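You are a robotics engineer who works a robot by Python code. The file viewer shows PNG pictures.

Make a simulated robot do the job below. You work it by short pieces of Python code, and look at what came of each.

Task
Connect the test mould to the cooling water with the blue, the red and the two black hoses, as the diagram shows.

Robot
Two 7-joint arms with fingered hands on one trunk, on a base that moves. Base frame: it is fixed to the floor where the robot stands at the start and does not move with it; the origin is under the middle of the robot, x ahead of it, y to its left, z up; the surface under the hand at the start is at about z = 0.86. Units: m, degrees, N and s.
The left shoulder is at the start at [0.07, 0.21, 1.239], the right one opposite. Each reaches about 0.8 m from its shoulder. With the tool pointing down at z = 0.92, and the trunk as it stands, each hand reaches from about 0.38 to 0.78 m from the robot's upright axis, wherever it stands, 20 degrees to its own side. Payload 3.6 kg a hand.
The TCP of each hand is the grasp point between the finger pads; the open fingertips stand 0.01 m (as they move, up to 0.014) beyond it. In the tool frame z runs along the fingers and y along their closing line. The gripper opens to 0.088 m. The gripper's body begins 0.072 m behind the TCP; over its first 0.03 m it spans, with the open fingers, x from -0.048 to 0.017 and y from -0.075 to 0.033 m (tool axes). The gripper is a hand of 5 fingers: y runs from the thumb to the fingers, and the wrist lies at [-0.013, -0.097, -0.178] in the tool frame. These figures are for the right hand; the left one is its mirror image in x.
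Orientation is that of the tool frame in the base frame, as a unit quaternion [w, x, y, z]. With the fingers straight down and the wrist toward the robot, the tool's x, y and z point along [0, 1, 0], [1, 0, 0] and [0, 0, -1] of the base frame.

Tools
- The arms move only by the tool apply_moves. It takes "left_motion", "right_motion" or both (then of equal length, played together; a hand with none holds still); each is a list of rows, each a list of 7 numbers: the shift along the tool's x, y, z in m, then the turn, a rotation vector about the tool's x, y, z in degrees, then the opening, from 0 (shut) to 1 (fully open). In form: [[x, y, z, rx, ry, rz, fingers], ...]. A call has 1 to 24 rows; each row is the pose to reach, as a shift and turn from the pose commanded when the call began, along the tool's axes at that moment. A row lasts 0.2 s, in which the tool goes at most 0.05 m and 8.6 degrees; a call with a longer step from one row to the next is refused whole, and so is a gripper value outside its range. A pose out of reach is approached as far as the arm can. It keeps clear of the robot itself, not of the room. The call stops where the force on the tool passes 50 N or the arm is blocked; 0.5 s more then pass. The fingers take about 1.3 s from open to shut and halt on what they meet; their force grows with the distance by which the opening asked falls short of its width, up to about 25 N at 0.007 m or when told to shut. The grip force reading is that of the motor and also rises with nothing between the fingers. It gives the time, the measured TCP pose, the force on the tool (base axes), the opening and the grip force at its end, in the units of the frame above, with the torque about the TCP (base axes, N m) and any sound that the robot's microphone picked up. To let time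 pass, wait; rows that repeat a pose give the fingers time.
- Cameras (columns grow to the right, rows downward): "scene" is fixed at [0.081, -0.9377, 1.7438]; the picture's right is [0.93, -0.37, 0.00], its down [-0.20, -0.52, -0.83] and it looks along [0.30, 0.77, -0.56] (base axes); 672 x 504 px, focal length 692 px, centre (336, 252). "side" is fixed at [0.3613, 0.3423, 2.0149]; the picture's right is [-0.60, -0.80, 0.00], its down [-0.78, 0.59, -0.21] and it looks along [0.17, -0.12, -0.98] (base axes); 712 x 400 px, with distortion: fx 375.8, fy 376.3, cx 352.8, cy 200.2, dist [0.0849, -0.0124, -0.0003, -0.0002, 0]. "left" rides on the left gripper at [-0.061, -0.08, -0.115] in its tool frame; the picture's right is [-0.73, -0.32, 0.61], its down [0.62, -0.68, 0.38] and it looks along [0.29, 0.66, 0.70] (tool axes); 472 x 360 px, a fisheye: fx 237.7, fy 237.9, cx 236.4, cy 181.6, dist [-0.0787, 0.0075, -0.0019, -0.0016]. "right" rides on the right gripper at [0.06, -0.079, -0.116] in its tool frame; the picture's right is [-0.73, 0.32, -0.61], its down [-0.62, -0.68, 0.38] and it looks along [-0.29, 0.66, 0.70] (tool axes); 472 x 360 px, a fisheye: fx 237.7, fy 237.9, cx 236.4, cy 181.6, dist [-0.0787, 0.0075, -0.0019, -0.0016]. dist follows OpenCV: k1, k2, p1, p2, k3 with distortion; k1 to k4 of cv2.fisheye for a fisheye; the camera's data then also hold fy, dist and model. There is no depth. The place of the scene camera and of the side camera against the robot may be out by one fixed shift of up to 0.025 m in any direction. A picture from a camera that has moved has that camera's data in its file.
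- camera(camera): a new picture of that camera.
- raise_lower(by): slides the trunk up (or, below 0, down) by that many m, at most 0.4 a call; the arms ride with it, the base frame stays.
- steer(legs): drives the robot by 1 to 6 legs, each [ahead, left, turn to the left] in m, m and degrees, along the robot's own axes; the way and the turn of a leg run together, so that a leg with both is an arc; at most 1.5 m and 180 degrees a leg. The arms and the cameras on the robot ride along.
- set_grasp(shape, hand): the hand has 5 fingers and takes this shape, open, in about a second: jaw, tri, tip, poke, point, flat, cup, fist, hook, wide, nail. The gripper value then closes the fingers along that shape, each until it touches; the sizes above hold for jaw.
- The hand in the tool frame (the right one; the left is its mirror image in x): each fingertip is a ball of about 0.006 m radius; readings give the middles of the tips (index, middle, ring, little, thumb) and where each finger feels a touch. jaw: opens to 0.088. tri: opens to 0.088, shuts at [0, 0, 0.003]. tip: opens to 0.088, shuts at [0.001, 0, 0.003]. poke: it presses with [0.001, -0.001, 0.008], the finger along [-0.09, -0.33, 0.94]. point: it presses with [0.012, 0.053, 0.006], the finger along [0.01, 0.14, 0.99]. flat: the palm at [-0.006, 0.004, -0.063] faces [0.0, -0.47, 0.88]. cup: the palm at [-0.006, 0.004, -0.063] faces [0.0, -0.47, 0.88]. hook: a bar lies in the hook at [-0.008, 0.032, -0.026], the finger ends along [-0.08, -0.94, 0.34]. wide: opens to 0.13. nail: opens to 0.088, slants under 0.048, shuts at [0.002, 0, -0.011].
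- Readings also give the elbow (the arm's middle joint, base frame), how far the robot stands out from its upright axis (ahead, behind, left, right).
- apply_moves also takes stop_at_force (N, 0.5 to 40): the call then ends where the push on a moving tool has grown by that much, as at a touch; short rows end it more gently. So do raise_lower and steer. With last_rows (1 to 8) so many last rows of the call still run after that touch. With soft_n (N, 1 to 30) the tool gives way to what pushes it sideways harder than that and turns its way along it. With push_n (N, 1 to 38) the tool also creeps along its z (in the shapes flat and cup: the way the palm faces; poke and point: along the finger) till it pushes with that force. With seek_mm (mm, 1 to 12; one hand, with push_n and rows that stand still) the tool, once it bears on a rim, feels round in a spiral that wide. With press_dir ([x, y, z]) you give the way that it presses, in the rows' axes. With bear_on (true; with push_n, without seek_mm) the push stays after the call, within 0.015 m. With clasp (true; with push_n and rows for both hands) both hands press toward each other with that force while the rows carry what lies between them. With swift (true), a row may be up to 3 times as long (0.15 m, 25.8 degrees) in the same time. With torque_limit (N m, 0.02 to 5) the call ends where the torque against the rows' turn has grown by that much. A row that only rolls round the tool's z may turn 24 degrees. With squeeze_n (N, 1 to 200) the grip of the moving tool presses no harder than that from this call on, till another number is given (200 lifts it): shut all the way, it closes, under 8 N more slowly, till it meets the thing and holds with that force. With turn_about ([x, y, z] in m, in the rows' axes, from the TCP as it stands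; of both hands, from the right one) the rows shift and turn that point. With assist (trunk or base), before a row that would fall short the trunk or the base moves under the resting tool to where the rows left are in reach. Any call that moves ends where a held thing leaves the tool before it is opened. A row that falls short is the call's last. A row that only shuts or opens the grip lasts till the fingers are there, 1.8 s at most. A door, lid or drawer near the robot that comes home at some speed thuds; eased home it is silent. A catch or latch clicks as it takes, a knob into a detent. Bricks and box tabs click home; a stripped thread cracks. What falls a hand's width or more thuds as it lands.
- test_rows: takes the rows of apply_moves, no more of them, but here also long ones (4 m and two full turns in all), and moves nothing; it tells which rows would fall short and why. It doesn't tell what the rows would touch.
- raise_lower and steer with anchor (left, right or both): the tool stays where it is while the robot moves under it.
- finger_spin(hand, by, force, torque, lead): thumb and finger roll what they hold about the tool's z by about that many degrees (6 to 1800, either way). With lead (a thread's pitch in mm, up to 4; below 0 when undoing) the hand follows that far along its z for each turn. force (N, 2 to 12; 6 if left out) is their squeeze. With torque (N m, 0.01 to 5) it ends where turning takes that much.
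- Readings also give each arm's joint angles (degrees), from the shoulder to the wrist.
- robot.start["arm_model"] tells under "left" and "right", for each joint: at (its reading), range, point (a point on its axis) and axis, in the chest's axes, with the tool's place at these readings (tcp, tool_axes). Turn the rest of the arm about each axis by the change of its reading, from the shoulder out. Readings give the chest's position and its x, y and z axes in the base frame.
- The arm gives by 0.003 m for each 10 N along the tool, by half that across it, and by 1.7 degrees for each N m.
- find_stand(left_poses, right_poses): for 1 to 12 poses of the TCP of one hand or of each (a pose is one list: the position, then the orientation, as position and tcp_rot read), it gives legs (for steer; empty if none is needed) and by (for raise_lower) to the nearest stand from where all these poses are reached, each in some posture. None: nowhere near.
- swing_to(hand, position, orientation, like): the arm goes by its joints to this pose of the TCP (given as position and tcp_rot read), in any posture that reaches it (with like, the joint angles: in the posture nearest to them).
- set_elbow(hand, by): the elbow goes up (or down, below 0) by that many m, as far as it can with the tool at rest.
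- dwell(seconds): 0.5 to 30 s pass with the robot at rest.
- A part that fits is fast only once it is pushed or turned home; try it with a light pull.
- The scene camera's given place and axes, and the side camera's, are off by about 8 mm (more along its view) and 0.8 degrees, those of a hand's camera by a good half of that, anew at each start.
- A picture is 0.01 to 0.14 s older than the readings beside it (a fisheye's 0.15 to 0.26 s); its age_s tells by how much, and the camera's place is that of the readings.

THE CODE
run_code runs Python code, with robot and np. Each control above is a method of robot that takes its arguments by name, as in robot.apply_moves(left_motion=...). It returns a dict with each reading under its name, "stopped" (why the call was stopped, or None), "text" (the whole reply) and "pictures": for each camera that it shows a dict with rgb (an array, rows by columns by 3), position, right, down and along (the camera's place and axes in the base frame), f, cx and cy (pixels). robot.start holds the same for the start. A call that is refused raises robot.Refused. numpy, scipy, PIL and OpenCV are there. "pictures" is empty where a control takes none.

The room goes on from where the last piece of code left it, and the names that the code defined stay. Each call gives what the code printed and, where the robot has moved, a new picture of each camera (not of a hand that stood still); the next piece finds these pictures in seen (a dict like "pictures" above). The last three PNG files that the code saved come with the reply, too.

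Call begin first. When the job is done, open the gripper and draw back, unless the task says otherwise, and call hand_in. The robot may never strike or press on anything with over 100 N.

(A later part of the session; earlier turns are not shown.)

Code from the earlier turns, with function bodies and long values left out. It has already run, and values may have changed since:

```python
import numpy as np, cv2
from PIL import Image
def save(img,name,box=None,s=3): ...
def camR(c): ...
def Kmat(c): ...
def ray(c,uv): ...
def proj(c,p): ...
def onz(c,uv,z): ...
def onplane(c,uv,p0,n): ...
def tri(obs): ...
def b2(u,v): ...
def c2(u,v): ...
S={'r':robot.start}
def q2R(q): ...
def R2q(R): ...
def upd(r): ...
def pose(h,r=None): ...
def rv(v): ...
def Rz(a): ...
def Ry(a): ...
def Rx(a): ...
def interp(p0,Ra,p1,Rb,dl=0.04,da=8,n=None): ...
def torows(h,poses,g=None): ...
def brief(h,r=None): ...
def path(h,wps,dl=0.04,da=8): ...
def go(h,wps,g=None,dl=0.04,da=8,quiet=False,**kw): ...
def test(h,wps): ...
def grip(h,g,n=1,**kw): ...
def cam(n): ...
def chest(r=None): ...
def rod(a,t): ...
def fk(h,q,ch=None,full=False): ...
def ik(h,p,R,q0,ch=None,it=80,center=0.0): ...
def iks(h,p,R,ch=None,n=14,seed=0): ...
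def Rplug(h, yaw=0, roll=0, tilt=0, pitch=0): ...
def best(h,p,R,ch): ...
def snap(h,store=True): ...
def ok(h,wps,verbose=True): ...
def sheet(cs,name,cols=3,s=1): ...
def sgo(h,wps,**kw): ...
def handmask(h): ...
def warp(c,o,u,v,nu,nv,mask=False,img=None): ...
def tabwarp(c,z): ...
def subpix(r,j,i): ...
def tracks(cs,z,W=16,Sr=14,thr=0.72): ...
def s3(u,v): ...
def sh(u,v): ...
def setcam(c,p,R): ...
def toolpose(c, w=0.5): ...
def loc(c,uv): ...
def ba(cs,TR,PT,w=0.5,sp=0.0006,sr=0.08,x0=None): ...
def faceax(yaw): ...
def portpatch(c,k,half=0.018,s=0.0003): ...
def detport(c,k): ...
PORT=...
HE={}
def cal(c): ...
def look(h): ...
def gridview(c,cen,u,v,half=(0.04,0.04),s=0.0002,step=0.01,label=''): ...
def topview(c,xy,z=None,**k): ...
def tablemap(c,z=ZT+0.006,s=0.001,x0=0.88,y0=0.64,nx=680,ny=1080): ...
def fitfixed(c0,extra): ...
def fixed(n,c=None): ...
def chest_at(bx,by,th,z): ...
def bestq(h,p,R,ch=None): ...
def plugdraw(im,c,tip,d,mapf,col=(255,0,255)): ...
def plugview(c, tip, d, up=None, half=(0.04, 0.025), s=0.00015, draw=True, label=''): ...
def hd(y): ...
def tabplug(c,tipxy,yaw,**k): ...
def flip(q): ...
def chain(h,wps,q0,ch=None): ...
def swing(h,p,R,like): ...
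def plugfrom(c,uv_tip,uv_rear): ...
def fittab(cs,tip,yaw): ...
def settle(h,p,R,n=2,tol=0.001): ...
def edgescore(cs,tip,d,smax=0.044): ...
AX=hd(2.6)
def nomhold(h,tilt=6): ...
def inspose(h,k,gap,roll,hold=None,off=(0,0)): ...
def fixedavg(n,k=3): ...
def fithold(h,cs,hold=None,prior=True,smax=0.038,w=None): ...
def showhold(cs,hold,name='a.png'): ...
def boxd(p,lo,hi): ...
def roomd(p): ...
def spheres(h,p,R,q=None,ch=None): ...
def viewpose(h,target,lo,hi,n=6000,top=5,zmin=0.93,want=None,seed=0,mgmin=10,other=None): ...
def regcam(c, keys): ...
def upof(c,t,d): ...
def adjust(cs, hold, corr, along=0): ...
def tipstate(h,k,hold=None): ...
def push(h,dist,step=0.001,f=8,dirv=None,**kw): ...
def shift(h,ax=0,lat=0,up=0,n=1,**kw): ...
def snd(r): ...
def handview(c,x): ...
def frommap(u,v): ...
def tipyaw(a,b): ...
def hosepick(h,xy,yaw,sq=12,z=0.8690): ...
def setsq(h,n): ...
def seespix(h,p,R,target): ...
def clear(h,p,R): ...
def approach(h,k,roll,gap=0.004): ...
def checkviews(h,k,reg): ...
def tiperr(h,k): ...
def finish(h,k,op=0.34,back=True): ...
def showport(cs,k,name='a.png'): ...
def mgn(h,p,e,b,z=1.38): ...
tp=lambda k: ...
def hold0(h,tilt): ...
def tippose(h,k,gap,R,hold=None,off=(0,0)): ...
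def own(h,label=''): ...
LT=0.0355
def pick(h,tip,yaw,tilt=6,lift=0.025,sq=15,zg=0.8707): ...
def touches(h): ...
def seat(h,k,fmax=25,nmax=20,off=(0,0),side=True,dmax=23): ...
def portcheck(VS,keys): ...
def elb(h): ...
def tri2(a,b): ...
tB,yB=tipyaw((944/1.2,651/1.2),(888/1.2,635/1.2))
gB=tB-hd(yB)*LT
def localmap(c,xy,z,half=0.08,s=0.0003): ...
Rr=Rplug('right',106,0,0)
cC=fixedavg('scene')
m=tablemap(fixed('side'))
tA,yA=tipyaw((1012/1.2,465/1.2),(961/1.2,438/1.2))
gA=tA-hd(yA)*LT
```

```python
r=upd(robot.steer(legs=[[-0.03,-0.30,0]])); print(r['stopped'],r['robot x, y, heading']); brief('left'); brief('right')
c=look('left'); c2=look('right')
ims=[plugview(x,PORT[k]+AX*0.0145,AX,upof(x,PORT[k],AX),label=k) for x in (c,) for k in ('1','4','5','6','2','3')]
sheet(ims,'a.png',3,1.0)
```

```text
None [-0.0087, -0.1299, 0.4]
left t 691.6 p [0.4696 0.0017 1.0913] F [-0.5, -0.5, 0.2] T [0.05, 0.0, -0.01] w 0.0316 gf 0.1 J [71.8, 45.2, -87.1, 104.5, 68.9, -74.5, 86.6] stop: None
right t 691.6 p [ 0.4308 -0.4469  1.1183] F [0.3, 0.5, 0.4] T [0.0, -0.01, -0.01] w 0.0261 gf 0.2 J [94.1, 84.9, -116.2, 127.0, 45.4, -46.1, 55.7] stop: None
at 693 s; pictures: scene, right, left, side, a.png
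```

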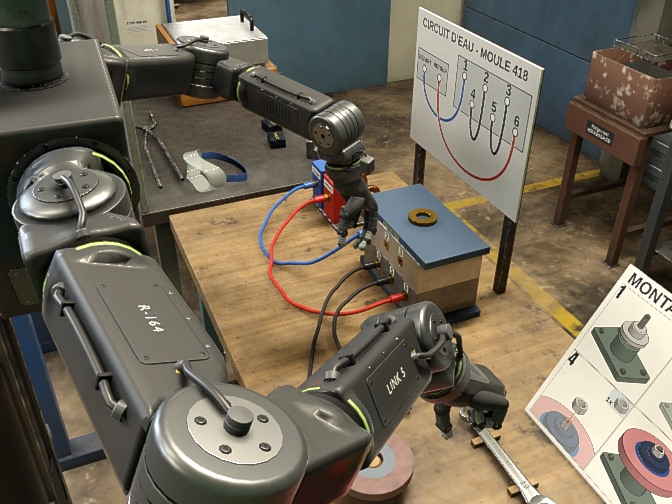

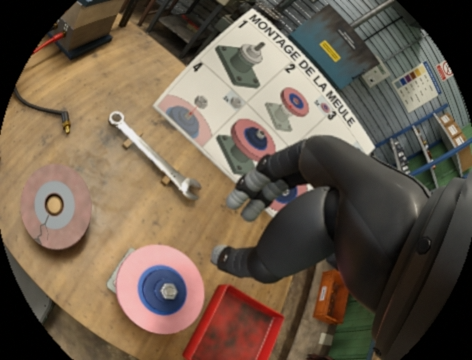

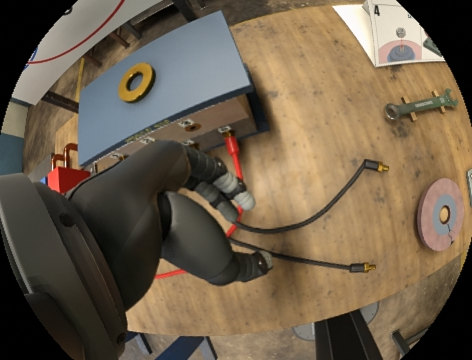

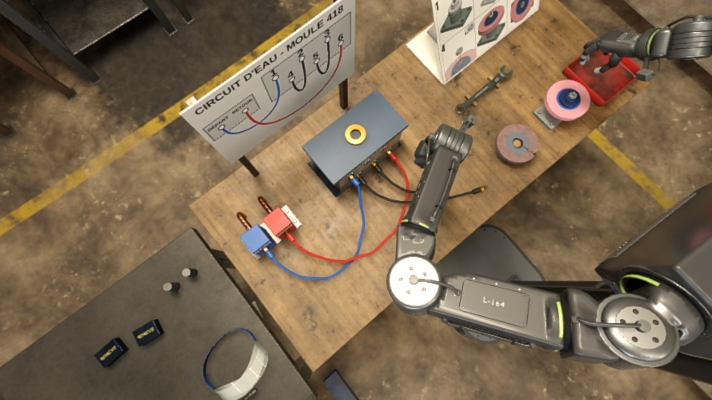

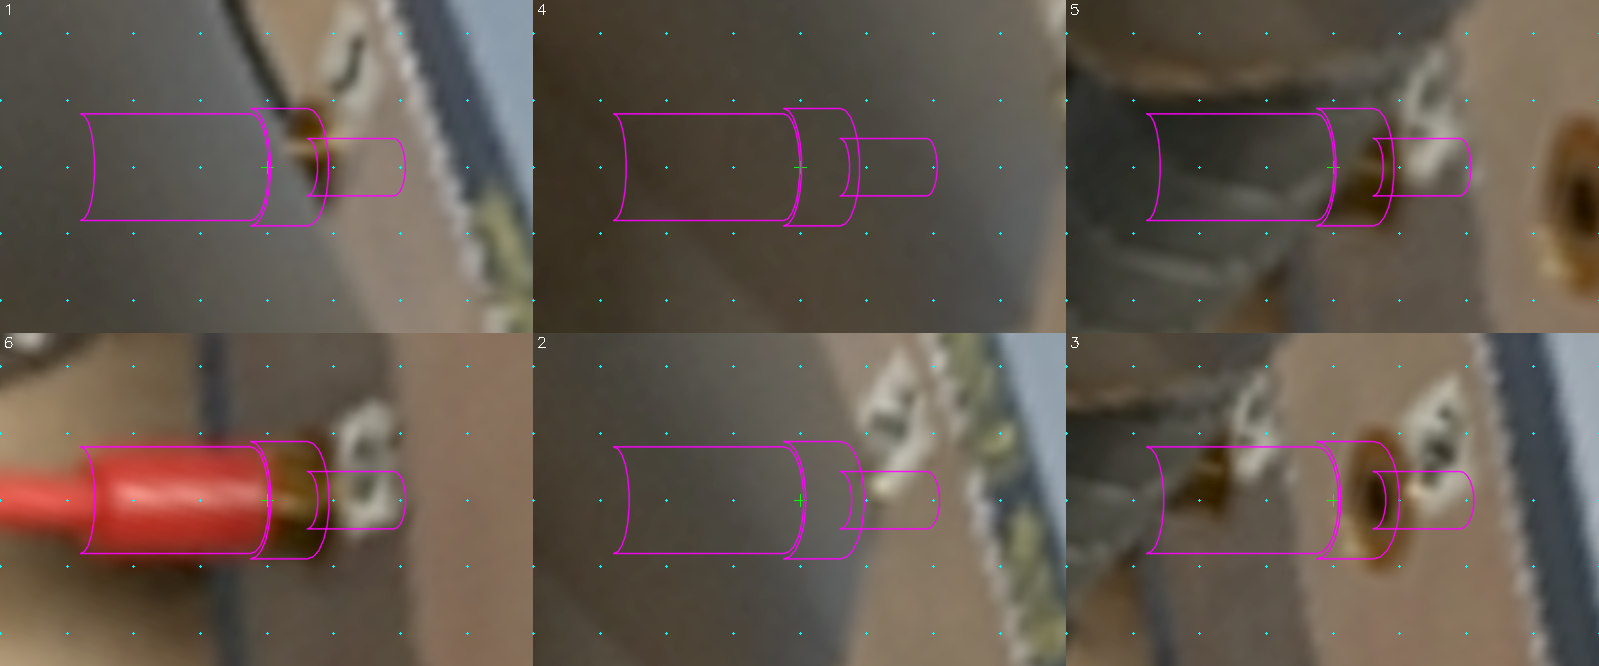

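```python
HOLD=hold0('left',6)
wps=[((0.49,-0.10,1.02),Rplug('left',-100,10,6)),(gA+[0,0,0.04],Rplug('left',yA,0,6))]
carry=[((0.505,-0.16,0.92),Rplug('left',-105,0,6)),((0.49,-0.10,0.96),Rplug('left',-65,15,6)),((0.49,-0.01,0.985),Rplug('left',-28,28,6)),((0.505,0.055,0.985),Rplug('left',-3,35,6)),inspose('left','3',0.03,35),inspose('left','3',-0.017,35)]
allw=wps+[(gA,Rplug('left',yA,0,6))]+carry
chain('left',[pose('left')]+allw,S['r']['left_joint angles'],chest()); print(ok('left',allw),[clear('left',np.array(p),R) for p,R in allw])
sgo('left',wps,dl=0.025,da=6); grip('left',0.34,1)
c=look('left'); tA2,yA2=fittab([c],tA,yA)
sheet([tabplug(c,tA2,yA2),tabplug(c,tA2,yA2,draw=False)],'a.png',2,1.3)
```

```text
0 [0.4712 0.0052 1.0901] 24 [  94.   42. -117.  104.   80.  -57.   91.] [0.31 0.27 1.41]
1 [ 0.49 -0.1   1.02] 27 [  81.   25. -114.   97.   48.  -51.   86.] [0.35 0.19 1.35]
2 [ 0.5091 -0.172   0.9107] 34 [  60.   12. -106.   70.   30.  -33.   69.] [0.32 0.12 1.24]
3 [ 0.5091 -0.172   0.8707] 32 [  53.    9. -103.   59.   28.  -28.   64.] [0.3  0.1  1.21]
4 [ 0.505 -0.16   0.92 ] 34 [ 53.  15. -95.  76.  20. -47.  77.] [0.3  0.13 1.22]
5 [ 0.49 -0.1   0.96] 15 [  69.   18. -108.   85.   45.  -66.  113.] [0.34 0.15 1.29]
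6 [ 0.49  -0.01   0.985] 18 [  80.   30. -117.   91.   68.  -61.  137.] [0.33 0.21 1.34]
7 [0.505 0.055 0.985] 22 [  78.   40. -113.   89.   74.  -58.  147.] [0.3  0.26 1.34]
8 [0.5361 0.0715 0.9773] 24 [  76.   38. -112.   80.   77.  -57.  145.] [0.31 0.25 1.33]
9 [0.583  0.0737 0.9773] 24 [  76.   31. -110.   64.   84.  -57.  134.] [0.33 0.22 1.32]
True [(np.float64(0.066), np.float64(0.22)), (np.float64(0.025), np.float64(0.227)), (np.float64(-0.015), np.float64(0.24)), (np.float64(0.034), np.float64(0.215)), (np.float64(0.064), np.float64(0.227)), (np.float64(0.061), np.float64(0.327)), (np.float64(0.06), np.float64(0.403)), (np.float64(0.031), np.float64(0.425)), (np.float64(-0.016), np.float64(0.444))]
left t 695.8 p [ 0.5089 -0.1726  0.9122] F [0.3, 1.1, 0.4] T [-0.01, 0.0, 0.03] w 0.0316 gf 0.0 J [57.9, 13.0, -103.1, 70.7, 29.6, -34.3, 65.8] stop: None
   err 0.0016 0.18
plug [ 0.4926 -0.2004  0.8688] -114.0 score 491
at 697 s; pictures: scene, left, side, a.png
```

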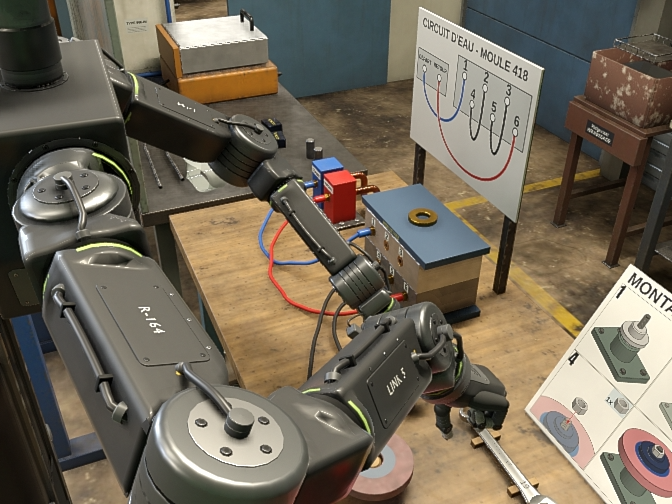

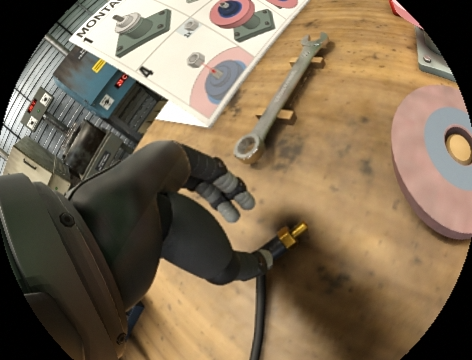

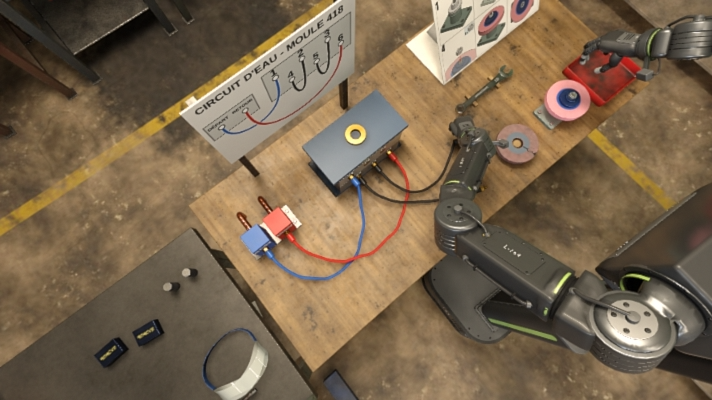

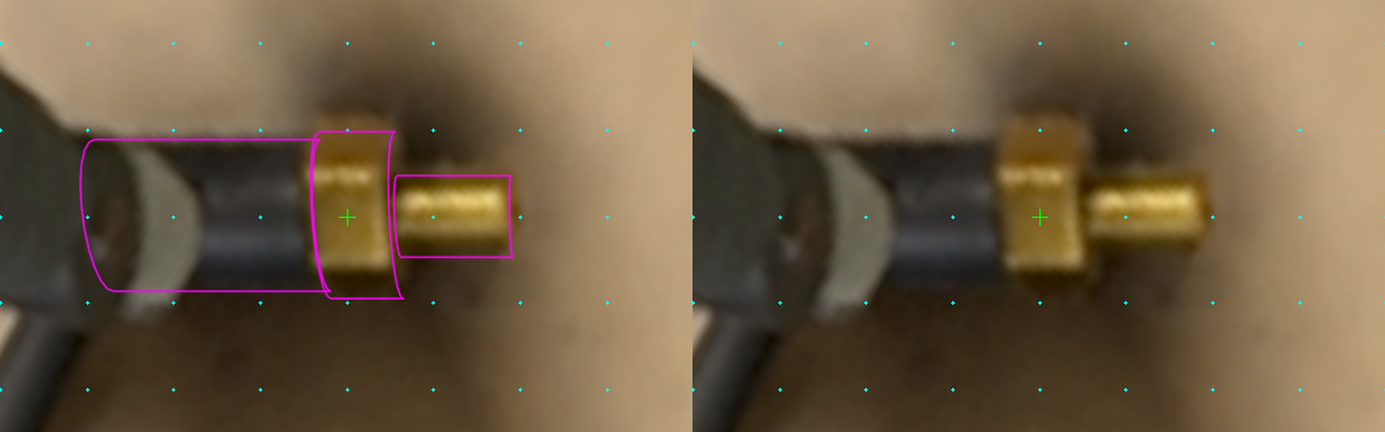

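```python
pick('left',tA2+hd(yA2+90)*0.0005,-115)
im0=own('left','picked')
sgo('left',carry[:2],dl=0.015,da=5)
im1=own('left','turned'); sheet([im0,im1],'a.png',2,1.5)
```

```text
touch [None, [0.0113, 0.0189, 0.0086], None, None, None]
before closing [-0.0014  0.0006  0.0011] [[-0.0086, 0.0212, 0.0027], [0.0065, 0.0213, 0.0036], [0.0212, -0.0063, -0.0459], [0.0302, -0.0077, -0.052], [-0.0001, -0.0217, 0.0024]]
left t 702.7 p [ 0.5072 -0.167   0.8702] F [0.5, 0.2, -0.6] T [-0.03, 0.01, 0.0] w 0.0105 gf 15.0 J [52.1, 9.7, -101.2, 61.5, 24.8, -31.5, 67.9] stop: None
[[-0.008, 0.0079, 0.0027], [0.0076, 0.0078, 0.0027], None, None, [-0.0001, -0.008, 0.0031]]
[[-0.0081, 0.0084, 0.0031], [0.0078, 0.008, 0.0029], None, None, [0.0011, -0.0083, 0.0024]] 0.0102
704.4 0.0102 14.5 [-8.6  8.2  3.1  7.2  8.1  3.3  0.6 -7.8  1.9]
left t 707.1 p [ 0.4893 -0.0994  0.9581] F [0.2, 0.3, 0.1] T [0.02, -0.02, 0.0] w 0.0102 gf 15.2 J [54.6, 20.4, -87.8, 86.0, 34.0, -74.9, 101.4] stop: None
   err 0.0021 0.46
707.6 0.0102 14.9 [-7.7  7.4  3.6  7.6  7.3  3.4 -0.4 -8.3  3.3]
at 708 s; pictures: scene, left, side, a.png
```

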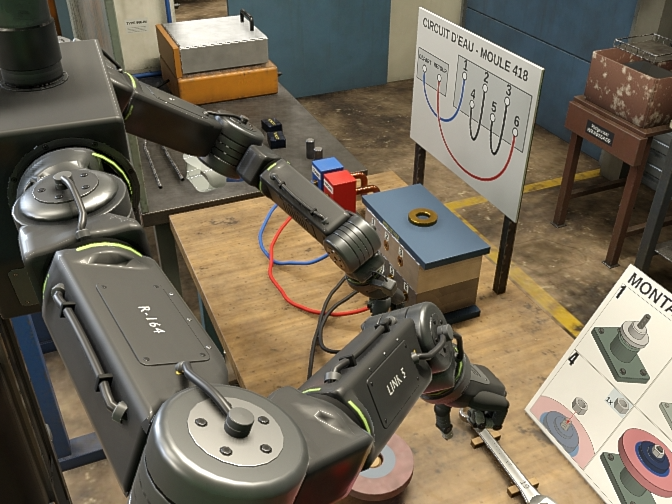

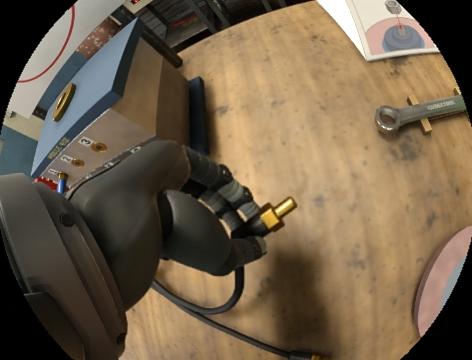

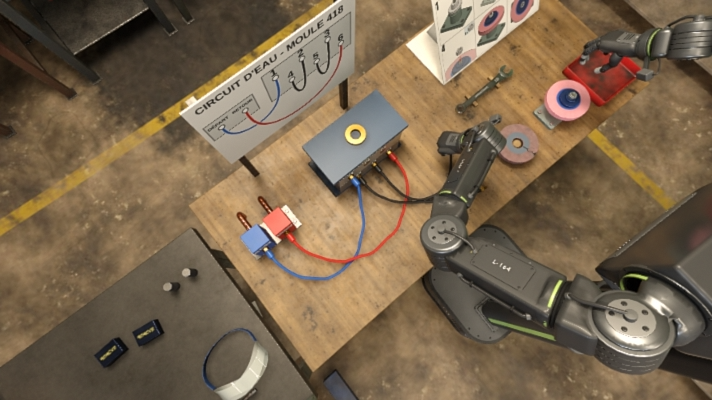

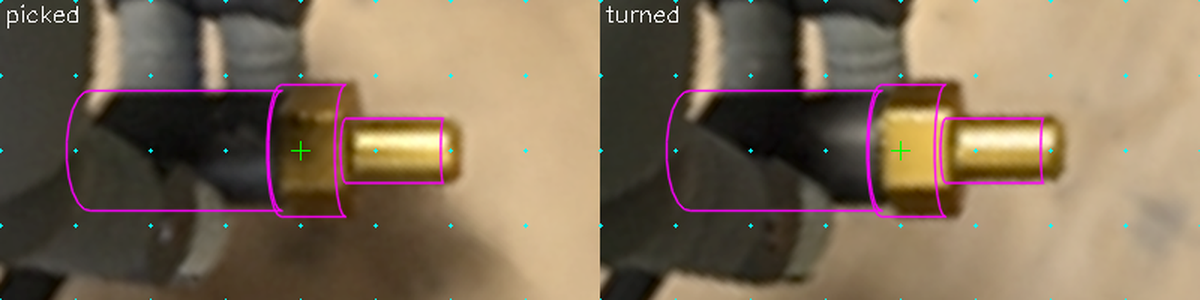

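```python
sgo('left',carry[2:5],dl=0.012,da=4,stop_at_force=5)
im2=own('left','at 3'); sheet([im1,im2],'a.png',2,1.5)
tgt=PORT['3']-AX*0.03
for p,e in [((0.50,-0.12,0.925),(55,55,22)),((0.49,-0.11,0.93),(55,60,25)),((0.49,-0.12,0.93),(52,70,30)),((0.48,-0.10,0.93),(52,75,32))]:
    p=np.array(p); R=Rplug('right',*e); cp=p+R@HE['right'][0]; dv=cp-tgt
    print(p,e,seespix('right',p,R,tgt),seespix('right',p,R,PORT['3'])[:2],clear('right',p,R),'cam',cp.round(3),'el',np.degrees(np.arctan2(dv[2],-dv[1])).round())
    chain('right',[pose('right'),((0.46,-0.24,1.05),Rplug('right',80,25,10)),(p,R)],S['r']['right_joint angles'],chest())
```

```text
left t 715.9 p [0.5348 0.0725 0.9786] F [-0.3, 0.6, -0.4] T [-0.01, -0.01, -0.01] w 0.0091 gf 15.1 J [65.0, 40.4, -93.7, 81.2, 67.0, -65.4, 142.8] stop: None
   err 0.0021 0.33
716.5 0.0091 15.1 [-8.   8.6  2.7  7.2  6.8  2.9  0.  -7.7  2.8]
[ 0.5   -0.12   0.925] (55, 55, 22) (array([  3., 179.]), np.False_, np.float64(0.234), array([ 0.05,  0.93, -0.37])) (array([ -1., 147.]), np.False_) (np.float64(0.038), np.float64(0.153)) cam [ 0.559 -0.146  1.063] el 22.0
0 [ 0.4314 -0.4465  1.1199] 18 [  79.   85. -101.  126.   46.  -47.   54.] [ 0.12 -0.64  1.39]
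1 [ 0.46 -0.24  1.05] 20 [  84.   40. -111.  105.   66.  -57.   89.] [ 0.31 -0.52  1.37]
2 [ 0.5   -0.12   0.925] 28 [  60.   14. -100.   53.   99.  -47.   82.] [ 0.32 -0.39  1.25]
[ 0.49 -0.11  0.93] (55, 60, 25) (array([ 14., 176.]), np.True_, np.float64(0.236), array([ 0.07,  0.93, -0.36])) (array([  8., 145.]), np.False_) (np.float64(0.039), np.float64(0.144)) cam [ 0.555 -0.149  1.062] el 21.0
0 [ 0.4314 -0.4465  1.1199] 18 [  79.   85. -101.  126.   46.  -47.   54.] [ 0.12 -0.64  1.39]
1 [ 0.46 -0.24  1.05] 20 [  84.   40. -111.  105.   66.  -57.   89.] [ 0.31 -0.52  1.37]
2 [ 0.49 -0.11  0.93] 28 [ 59.  15. -98.  55. 103. -47.  82.] [ 0.32 -0.39  1.24]
[ 0.49 -0.12  0.93] (52, 70, 30) (array([ 28., 203.]), np.True_, np.float64(0.265), array([ 0.03,  0.96, -0.26])) (array([ 17., 178.]), np.True_) (np.float64(0.032), np.float64(0.153)) cam [ 0.563 -0.184  1.047] el 15.0
0 [ 0.4314 -0.4465  1.1199] 18 [  79.   85. -101.  126.   46.  -47.   54.] [ 0.12 -0.64  1.39]
1 [ 0.46 -0.24  1.05] 20 [  84.   40. -111.  105.   66.  -57.   89.] [ 0.31 -0.52  1.37]
2 [ 0.49 -0.12  0.93] 28 [ 55.  17. -93.  51. 114. -48.  77.] [ 0.31 -0.4   1.23]
[ 0.48 -0.1   0.93] (52, 75, 32) (array([ 33., 197.]), np.True_, np.float64(0.253), array([ 0.05,  0.97, -0.24])) (array([ 21., 172.]), np.True_) (np.float64(0.028), np.float64(0.137)) cam [ 0.558 -0.174  1.038] el 14.0
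0 [ 0.4314 -0.4465  1.1199] 18 [  79.   85. -101.  126.   46.  -47.   54.] [ 0.12 -0.64  1.39]
1 [ 0.46 -0.24  1.05] 20 [  84.   40. -111.  105.   66.  -57.   89.] [ 0.31 -0.52  1.37]
2 [ 0.48 -0.1   0.93] 29 [ 53.  16. -91.  50. 117. -48.  76.] [ 0.3  -0.39  1.22]
at 716 s; pictures: scene, left, side, a.png
```

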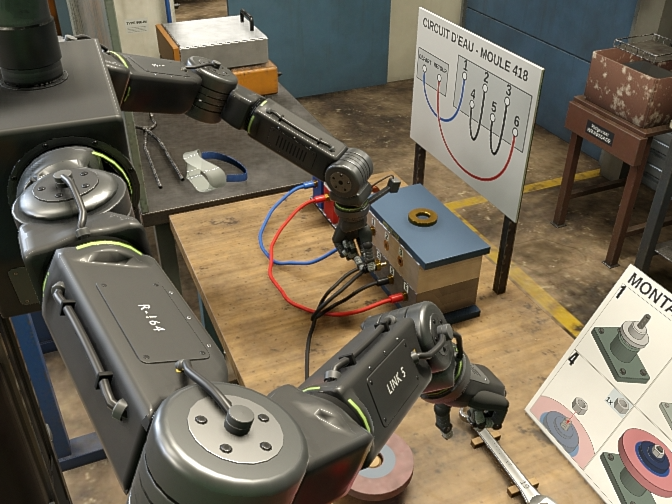

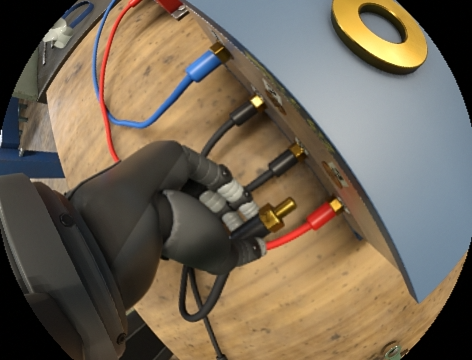

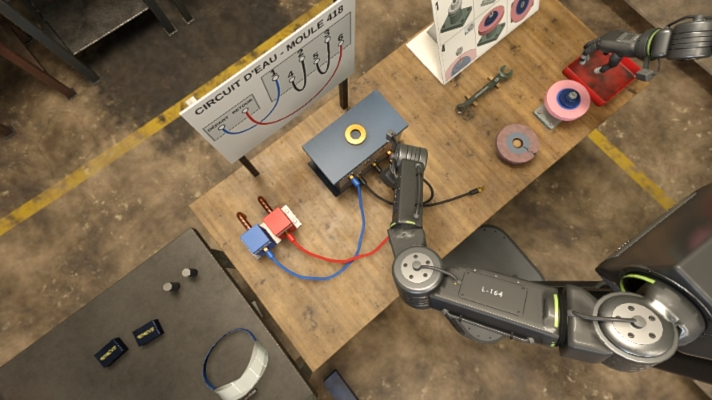

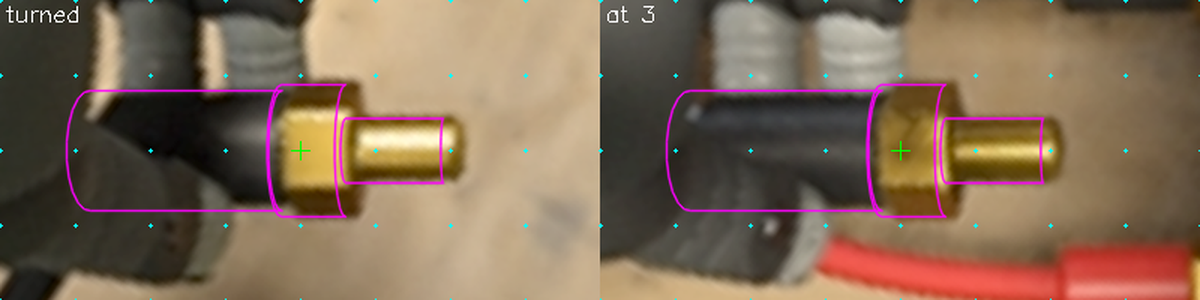

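```python
rs=np.random.RandomState(2); cand=[]; ch=chest(); qR=np.array([55,17,-93,51,114,-48,77.])
for i in range(5000):
    p=np.array([0.46,-0.13,0.94])+rs.rand(3)*[0.08,0.09,0.06]; e=(rs.uniform(35,80),rs.uniform(45,85),rs.uniform(10,45)); R=Rplug('right',*e)
    cp=p+R@HE['right'][0]; dv=cp-tgt; el=np.degrees(np.arctan2(dv[2],-dv[1]))
    if not(10<el<28) or not(0.52<cp[0]<0.575): continue
    uv,vis,dist,_=seespix('right',p,R,tgt); uv2,vis2,_,_=seespix('right',p,R,PORT['3'])
    if not(vis and vis2) or np.hypot(*(uv2-[236,181]))>195: continue
    cl=clear('right',p,R)
    if cl[0]<0.02 or cl[1]<0.06: continue
    cand.append((dist,p,e,el,cp,uv,cl))
cand.sort(key=lambda x:x[0]); print(len(cand))
for d_,p,e,el,cp,uv,cl in cand[:10]:
    q,er,mg=ik('right',p,Rplug('right',*e),qR,ch,60,0.3)
    print(d_,p.round(3),np.round(e),round(el),cp.round(3),uv,cl,round(mg),round(er,4),q.round())
```

```text
434
0.199 [ 0.498 -0.046  0.949] [67. 69. 39.] 27 [ 0.572 -0.107  1.067] [ 67. 165.] (np.float64(0.05), np.float64(0.077)) 27 0.0 [ 56.   4. -91.  39. 115. -52.  70.]
0.2 [ 0.495 -0.041  0.947] [50. 66. 32.] 28 [ 0.557 -0.105  1.069] [ 64. 190.] (np.float64(0.05), np.float64(0.074)) 33 0.0 [ 57.  10. -96.  54. 103. -41.  95.]
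0.209 [ 0.513 -0.056  0.946] [68. 63. 41.] 27 [ 0.575 -0.115  1.072] [ 68. 183.] (np.float64(0.049), np.float64(0.084)) 30 0.0 [ 56.   7. -91.  42. 110. -47.  72.]
0.211 [ 0.48  -0.05   0.966] [53. 77. 29.] 27 [ 0.567 -0.118  1.071] [ 66. 156.] (np.float64(0.064), np.float64(0.084)) 28 0.0 [ 57.   9. -93.  48. 118. -53.  80.]
0.214 [ 0.484 -0.041  0.961] [55. 84. 39.] 20 [ 0.568 -0.13   1.051] [ 75. 178.] (np.float64(0.054), np.float64(0.075)) 29 0.0 [ 52.   9. -86.  44. 120. -52.  80.]
0.215 [ 0.47  -0.044  0.964] [44. 82. 26.] 22 [ 0.555 -0.128  1.059] [ 63. 164.] (np.float64(0.059), np.float64(0.084)) 32 0.0 [ 54.  12. -90.  53. 117. -49.  86.]
0.216 [ 0.496 -0.055  0.947] [51. 76. 33.] 21 [ 0.572 -0.131  1.053] [ 62. 196.] (np.float64(0.045), np.float64(0.087)) 32 0.0 [ 54.   9. -90.  44. 116. -49.  80.]
0.219 [ 0.485 -0.045  0.972] [49. 80. 31.] 25 [ 0.567 -0.127  1.07 ] [ 79. 170.] (np.float64(0.067), np.float64(0.078)) 31 0.0 [ 55.  12. -90.  51. 117. -50.  85.]
0.219 [ 0.491 -0.049  0.946] [53. 74. 40.] 21 [ 0.555 -0.133  1.055] [ 68. 200.] (np.float64(0.043), np.float64(0.083)) 36 0.0 [ 53.  13. -91.  55. 109. -39.  91.]
0.219 [ 0.483 -0.049  0.951] [52. 79. 37.] 20 [ 0.557 -0.135  1.051] [ 65. 188.] (np.float64(0.046), np.float64(0.085)) 35 0.0 [ 52.  12. -89.  52. 114. -45.  86.]
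at 716 s; pictures: none, as the robot has not moved
```

```python
VP=(np.array([0.502,-0.068,0.956]),Rplug('right',54,75,35))
sgo('right',[((0.46,-0.26,1.06),Rplug('right',78,30,12)),((0.49,-0.14,0.99),Rplug('right',60,62,28))],dl=0.03,da=7); print(elb('right'))
sgo('right',[VP],dl=0.015,da=5,stop_at_force=3)
c=look('left'); co0=look('right')
ims=[plugview(x,PORT[k]+AX*0.0145,AX,upof(x,PORT[k],AX),label=k,draw=dr) for dr in (True,False) for x,k in ((c,'3'),(co0,'3'),(co0,'6'))]
sheet(ims,'b.png',3,1.0)
showhold([c,co0],HOLD); print(S['r']['left_touch'])
```

```text
right t 720.4 p [ 0.4887 -0.1394  0.9864] F [-0.6, -0.1, -0.5] T [0.01, 0.03, -0.01] w 0.0261 gf 0.0 J [65.3, 25.7, -98.8, 69.4, 106.5, -49.7, 83.1] stop: None
   err 0.0039 0.17
[[0.3224, -0.4446, 1.2786]]
right t 724.2 p [ 0.5034 -0.0682  0.9574] F [0.4, -0.5, -0.3] T [0.02, -0.01, 0.01] w 0.0261 gf 0.0 J [55.9, 12.7, -90.3, 49.6, 115.5, -49.0, 81.8] stop: None
   err 0.0020 0.29
[[-0.0084, 0.0079, 0.0028], [0.007, 0.0068, 0.003], None, None, [-0.0001, -0.0086, 0.0029]]
at 725 s; pictures: scene, right, side, b.png, a.png
```

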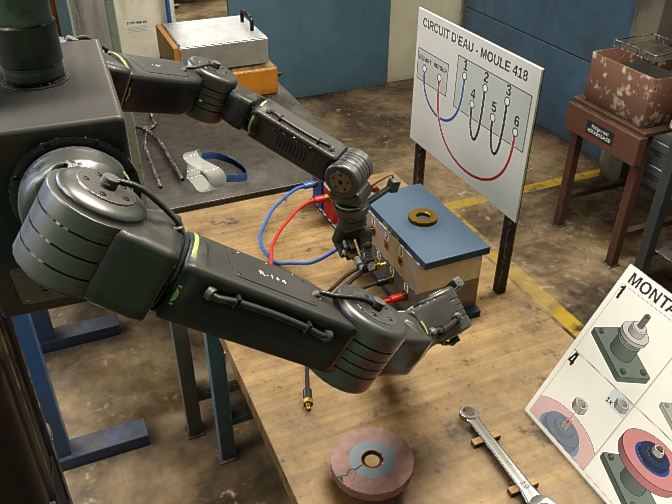

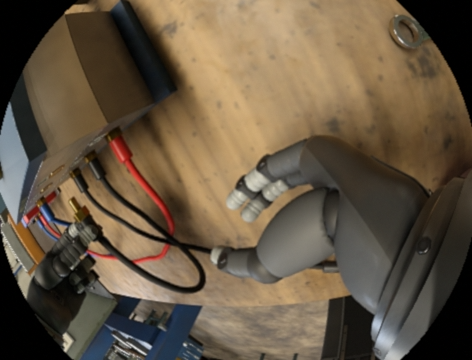

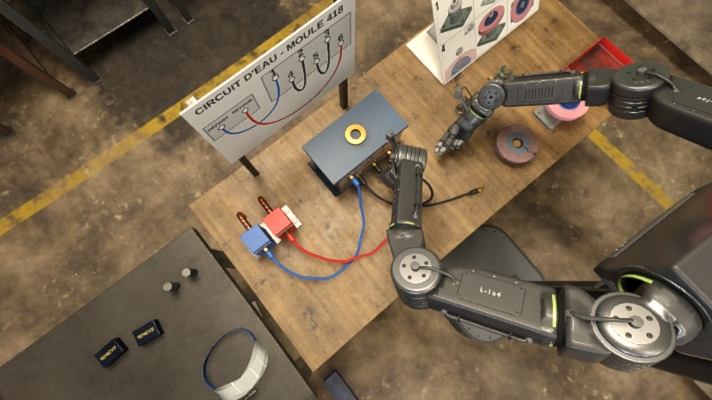

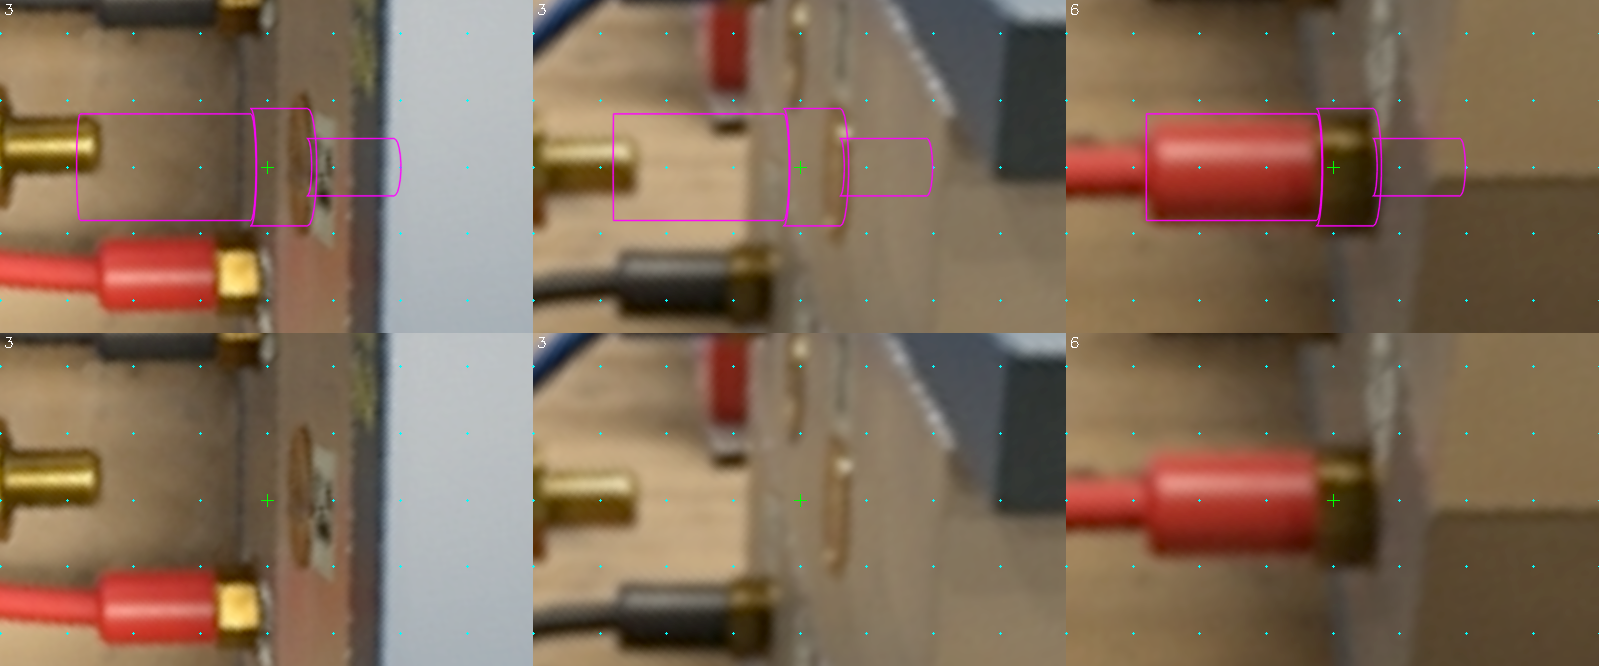

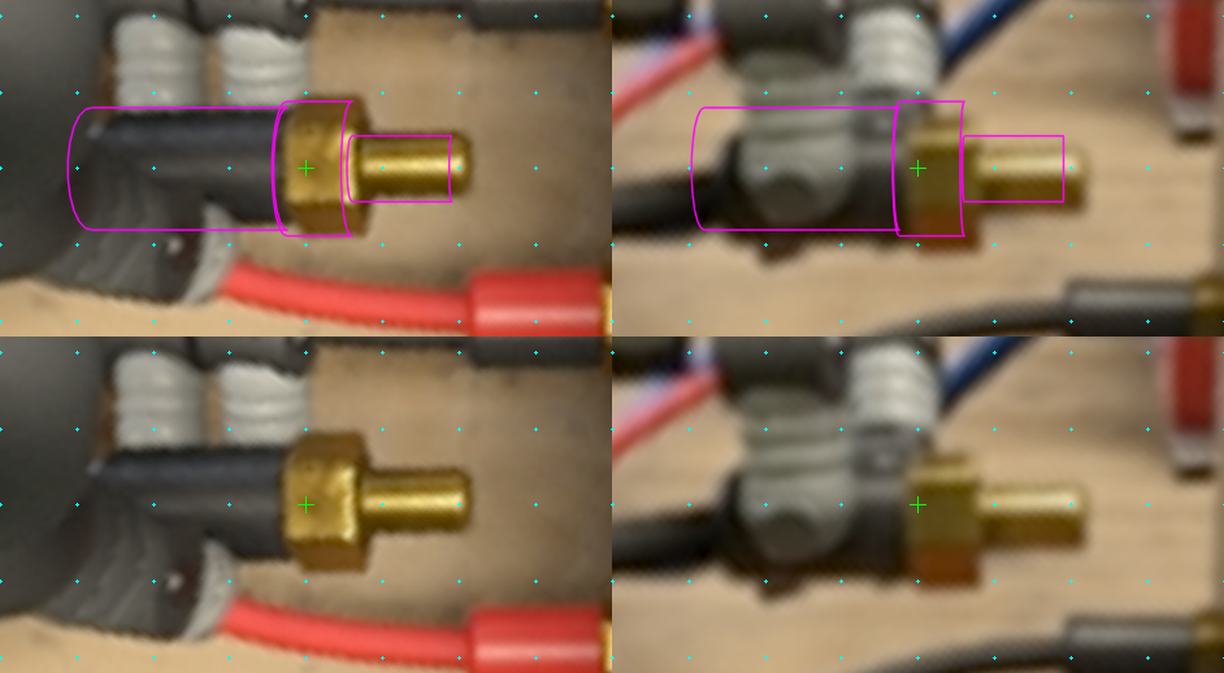

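```python
HOLD=adjust([c,co0],HOLD,[(0.3,-0.3),(-0.6,-1.9)],2.2)
p2,R2=inspose('left','3',-0.017,35); print(p2,'cam',p2+R2@HE['left'][0],'body',p2+R2@np.array([-0.018,-0.02,-0.07]), ok('left',[(p2,R2)]))
approach('left','3',35)
c=look('left'); co0=look('right'); showhold([c,co0],HOLD); print(S['r']['left_touch'])
```

```text
hold (array([-0.0364, -0.0002,  0.0063]), array([-0.997 ,  0.013 ,  0.0769])) | world tip [0.5709 0.074  0.9767] yaw 3.8 pitch 1.9
[0.5809 0.074  0.9791] cam [0.6294 0.085  1.1275] body [0.5921 0.0988 1.0489] True
depth -7.9 lat -0.9 up 1.3 F [-0.5  0.  -0.5] w 0.0095 stop: None sound: None
depth -5.4 lat 1.1 up 0.8 F [ 1.  -0.5 -1.7] w 0.0095 stop: None sound: None
[[-0.0073, 0.0088, 0.0036], [0.0084, 0.0071, 0.0035], None, None, [-0.0002, -0.0076, 0.0029]]
at 729 s; pictures: scene, left, side, a.png
```

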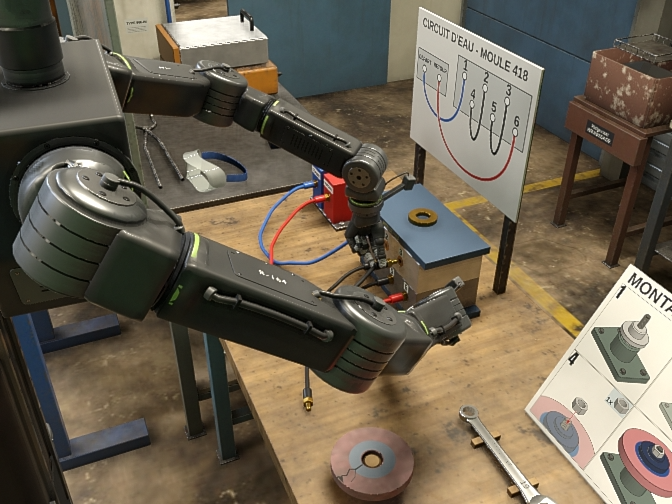

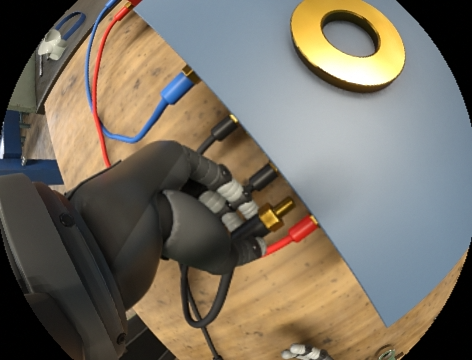

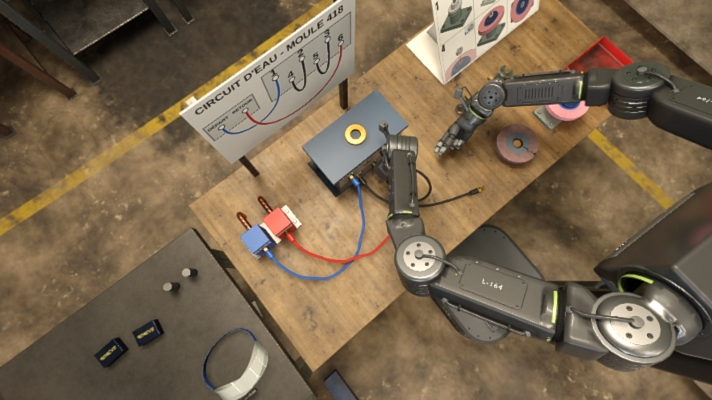

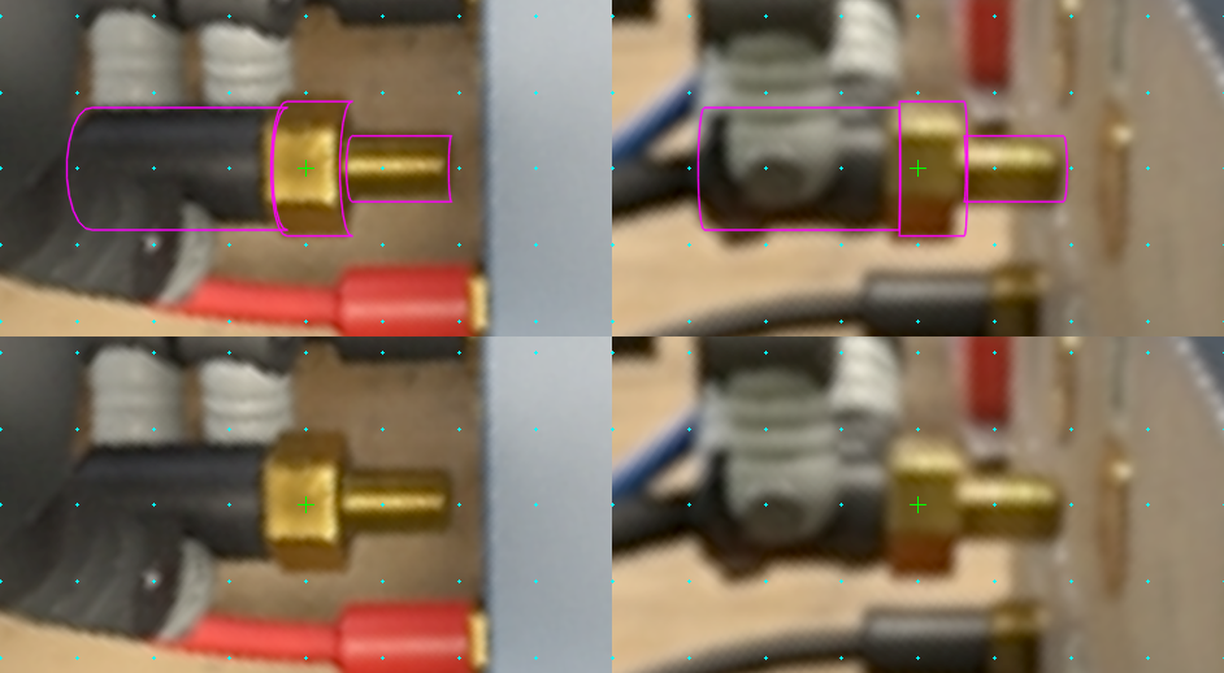

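```python
HOLD=adjust([c,co0],HOLD,[(0,0),(0.3,0.3)],-0.6)
res=seat('left','3'); print(res)
```

```text
hold (array([-0.0358, -0.0004,  0.006 ]), array([-0.997 ,  0.013 ,  0.0769])) | world tip [0.5946 0.0728 0.9775] yaw 2.2 pitch -0.1
[-3.6  0.9  0.7] [-0.7, -0.1, 0.1] 0.0096 [-7.8  8.4  3.   7.8  6.8  3.1  0.  -8.5  3.3]
[-0.6 -1.4 -0.2] [-0.1, 0.2, 0.2] 0.0096 [-7.9  8.1  3.3  8.3  7.4  3.   0.1 -8.9  2.3]
[ 0.3 -0.3 -0.1] [0.1, -0.6, 0.5] 0.0096 [-7.9  8.2  3.1  7.7  7.2  2.2  0.9 -8.2  2.5]
[2.1 0.7 1. ] [-0.1, -1.1, 0.9] 0.0096 [-8.   7.8  3.2  7.9  8.   2.9  0.8 -7.6  2.9]
[ 4.2  0.  -0.2] [-1.4, 0.5, -0.2] 0.0096 [-7.6  8.1  2.8  7.6  8.   2.6  0.7 -7.7  2.2]
[ 5.6  0.6 -0.3] [-4.7, 0.3, -0.1] 0.0096 [-8.7  6.6  2.5  7.2  7.8  3.2  0.8 -8.2  2.9]
[ 8.3  0.1 -0.6] [-4.4, 0.2, -0.8] 0.01 [-7.9  7.9  3.4  6.9  7.1  3.1 -0.3 -8.5  2.5]
[ 9.  -0.4  0. ] [-6.4, -0.4, -1.3] 0.0101 [-8.3  7.3  2.9  7.5  6.7  3.1 -0.6 -7.8  3.4]
[10.7 -0.4 -0.9] [-10.9, 0.1, -0.2] 0.0101 [-7.2  7.3  2.6  6.7  6.9  3.2  0.8 -8.8  2.9]
[13.3  0.2 -1. ] [-13.3, 0.8, 0.3] 0.0101 [-7.   8.3  3.   7.2  7.2  3.3  1.4 -8.   2.6]
[13.7  0.9 -0.5] [-15.7, 0.3, -0.9] 0.0101 [-7.1  8.   2.1  6.5  7.1  3.6  2.1 -7.6  3.1]
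[16.9  0.5  1. ] [-13.8, -0.1, -1.0] 0.01 [-7.4  7.7  2.8  7.6  8.   2.8  0.8 -7.7  2.2]
   SOUND ['heard: snap']
True
at 739 s; pictures: scene, left, side, c.png
```

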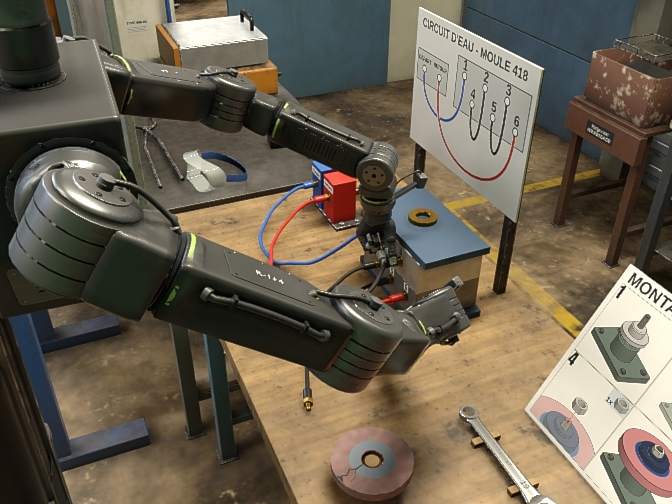

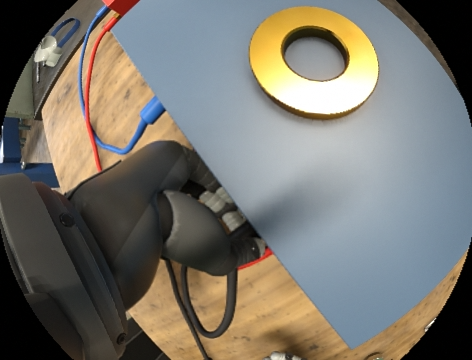

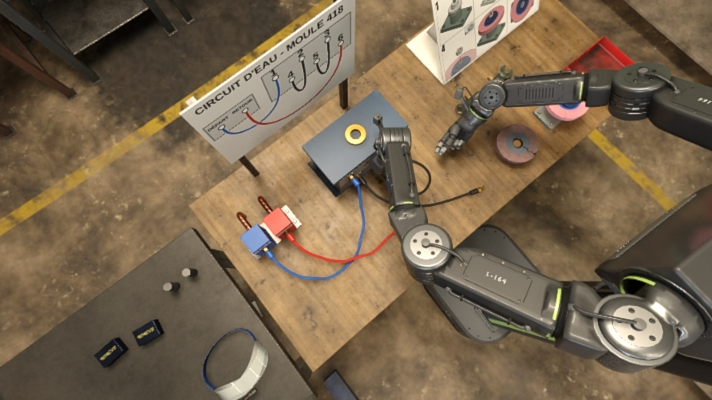

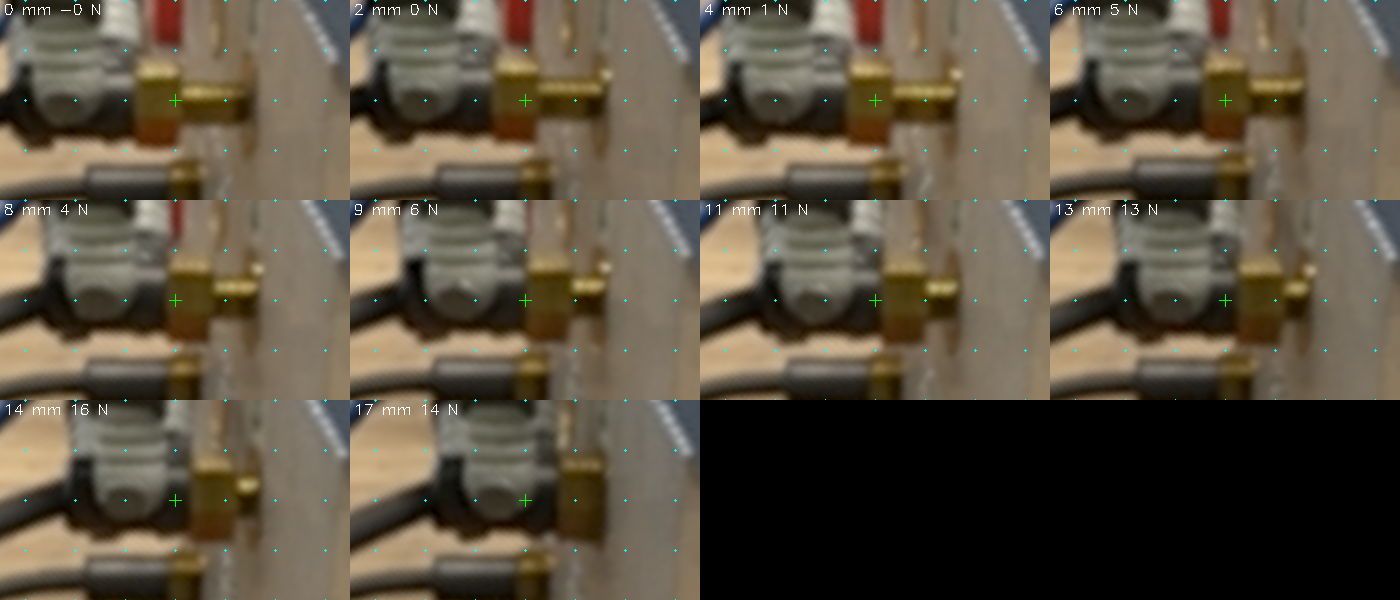

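```python
finish('left','3',op=0.32)
brief('left')
sgo('right',[((0.49,-0.14,0.99),Rplug('right',60,62,28)),((0.46,-0.30,1.07),Rplug('right',78,30,12)),((0.44,-0.42,1.12),Rplug('right',90,10,5))],dl=0.03,da=7)
sgo('left',[((0.46,0.08,1.08),Rplug('left',-40,25,6)),((0.42,0.08,1.08),Rplug('left',-80,15,6))],dl=0.025,da=7)
c=look('left'); cC=fixedavg('scene')
Image.fromarray(cC['rgb']).crop((250,200,450,430)).resize((900,1035),Image.LANCZOS).save('b.png')
save(c['rgb'],'a.png',None,2.5)
```

```text
depth 14.7 lat 0.1 up 0.6 F [ 3.7 -0.9 -2.7] w 0.0101 stop: None sound: None
pull held: True
left t 744.0 p [0.5786 0.0744 0.9797] F [0.0, -0.4, 0.3] T [-0.02, -0.01, 0.01] w 0.0256 gf 0.0 J [65.9, 32.8, -90.5, 65.4, 72.3, -67.6, 131.2] stop: None
left t 746.4 p [0.524  0.0919 1.0439] F [1.1, -0.5, 0.7] T [-0.02, -0.03, 0.04] w 0.0256 gf 0.1 J [73.3, 47.3, -94.9, 90.7, 73.5, -72.1, 141.5] stop: None
right t 750.0 p [ 0.4418 -0.4227  1.1194] F [-0.3, 0.6, 0.3] T [-0.01, -0.01, -0.01] w 0.0261 gf 0.0 J [89.0, 77.3, -107.6, 121.3, 59.7, -53.2, 56.6] stop: None
   err 0.0033 0.38
left t 753.8 p [0.42   0.0803 1.0807] F [-0.3, -0.3, 0.9] T [-0.02, -0.01, 0.04] w 0.0256 gf 0.2 J [88.0, 61.2, -114.0, 124.6, 50.3, -61.1, 88.8] stop: None
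   err 0.0008 0.35
at 754 s; pictures: scene, right, left, side, b.png, a.png
```

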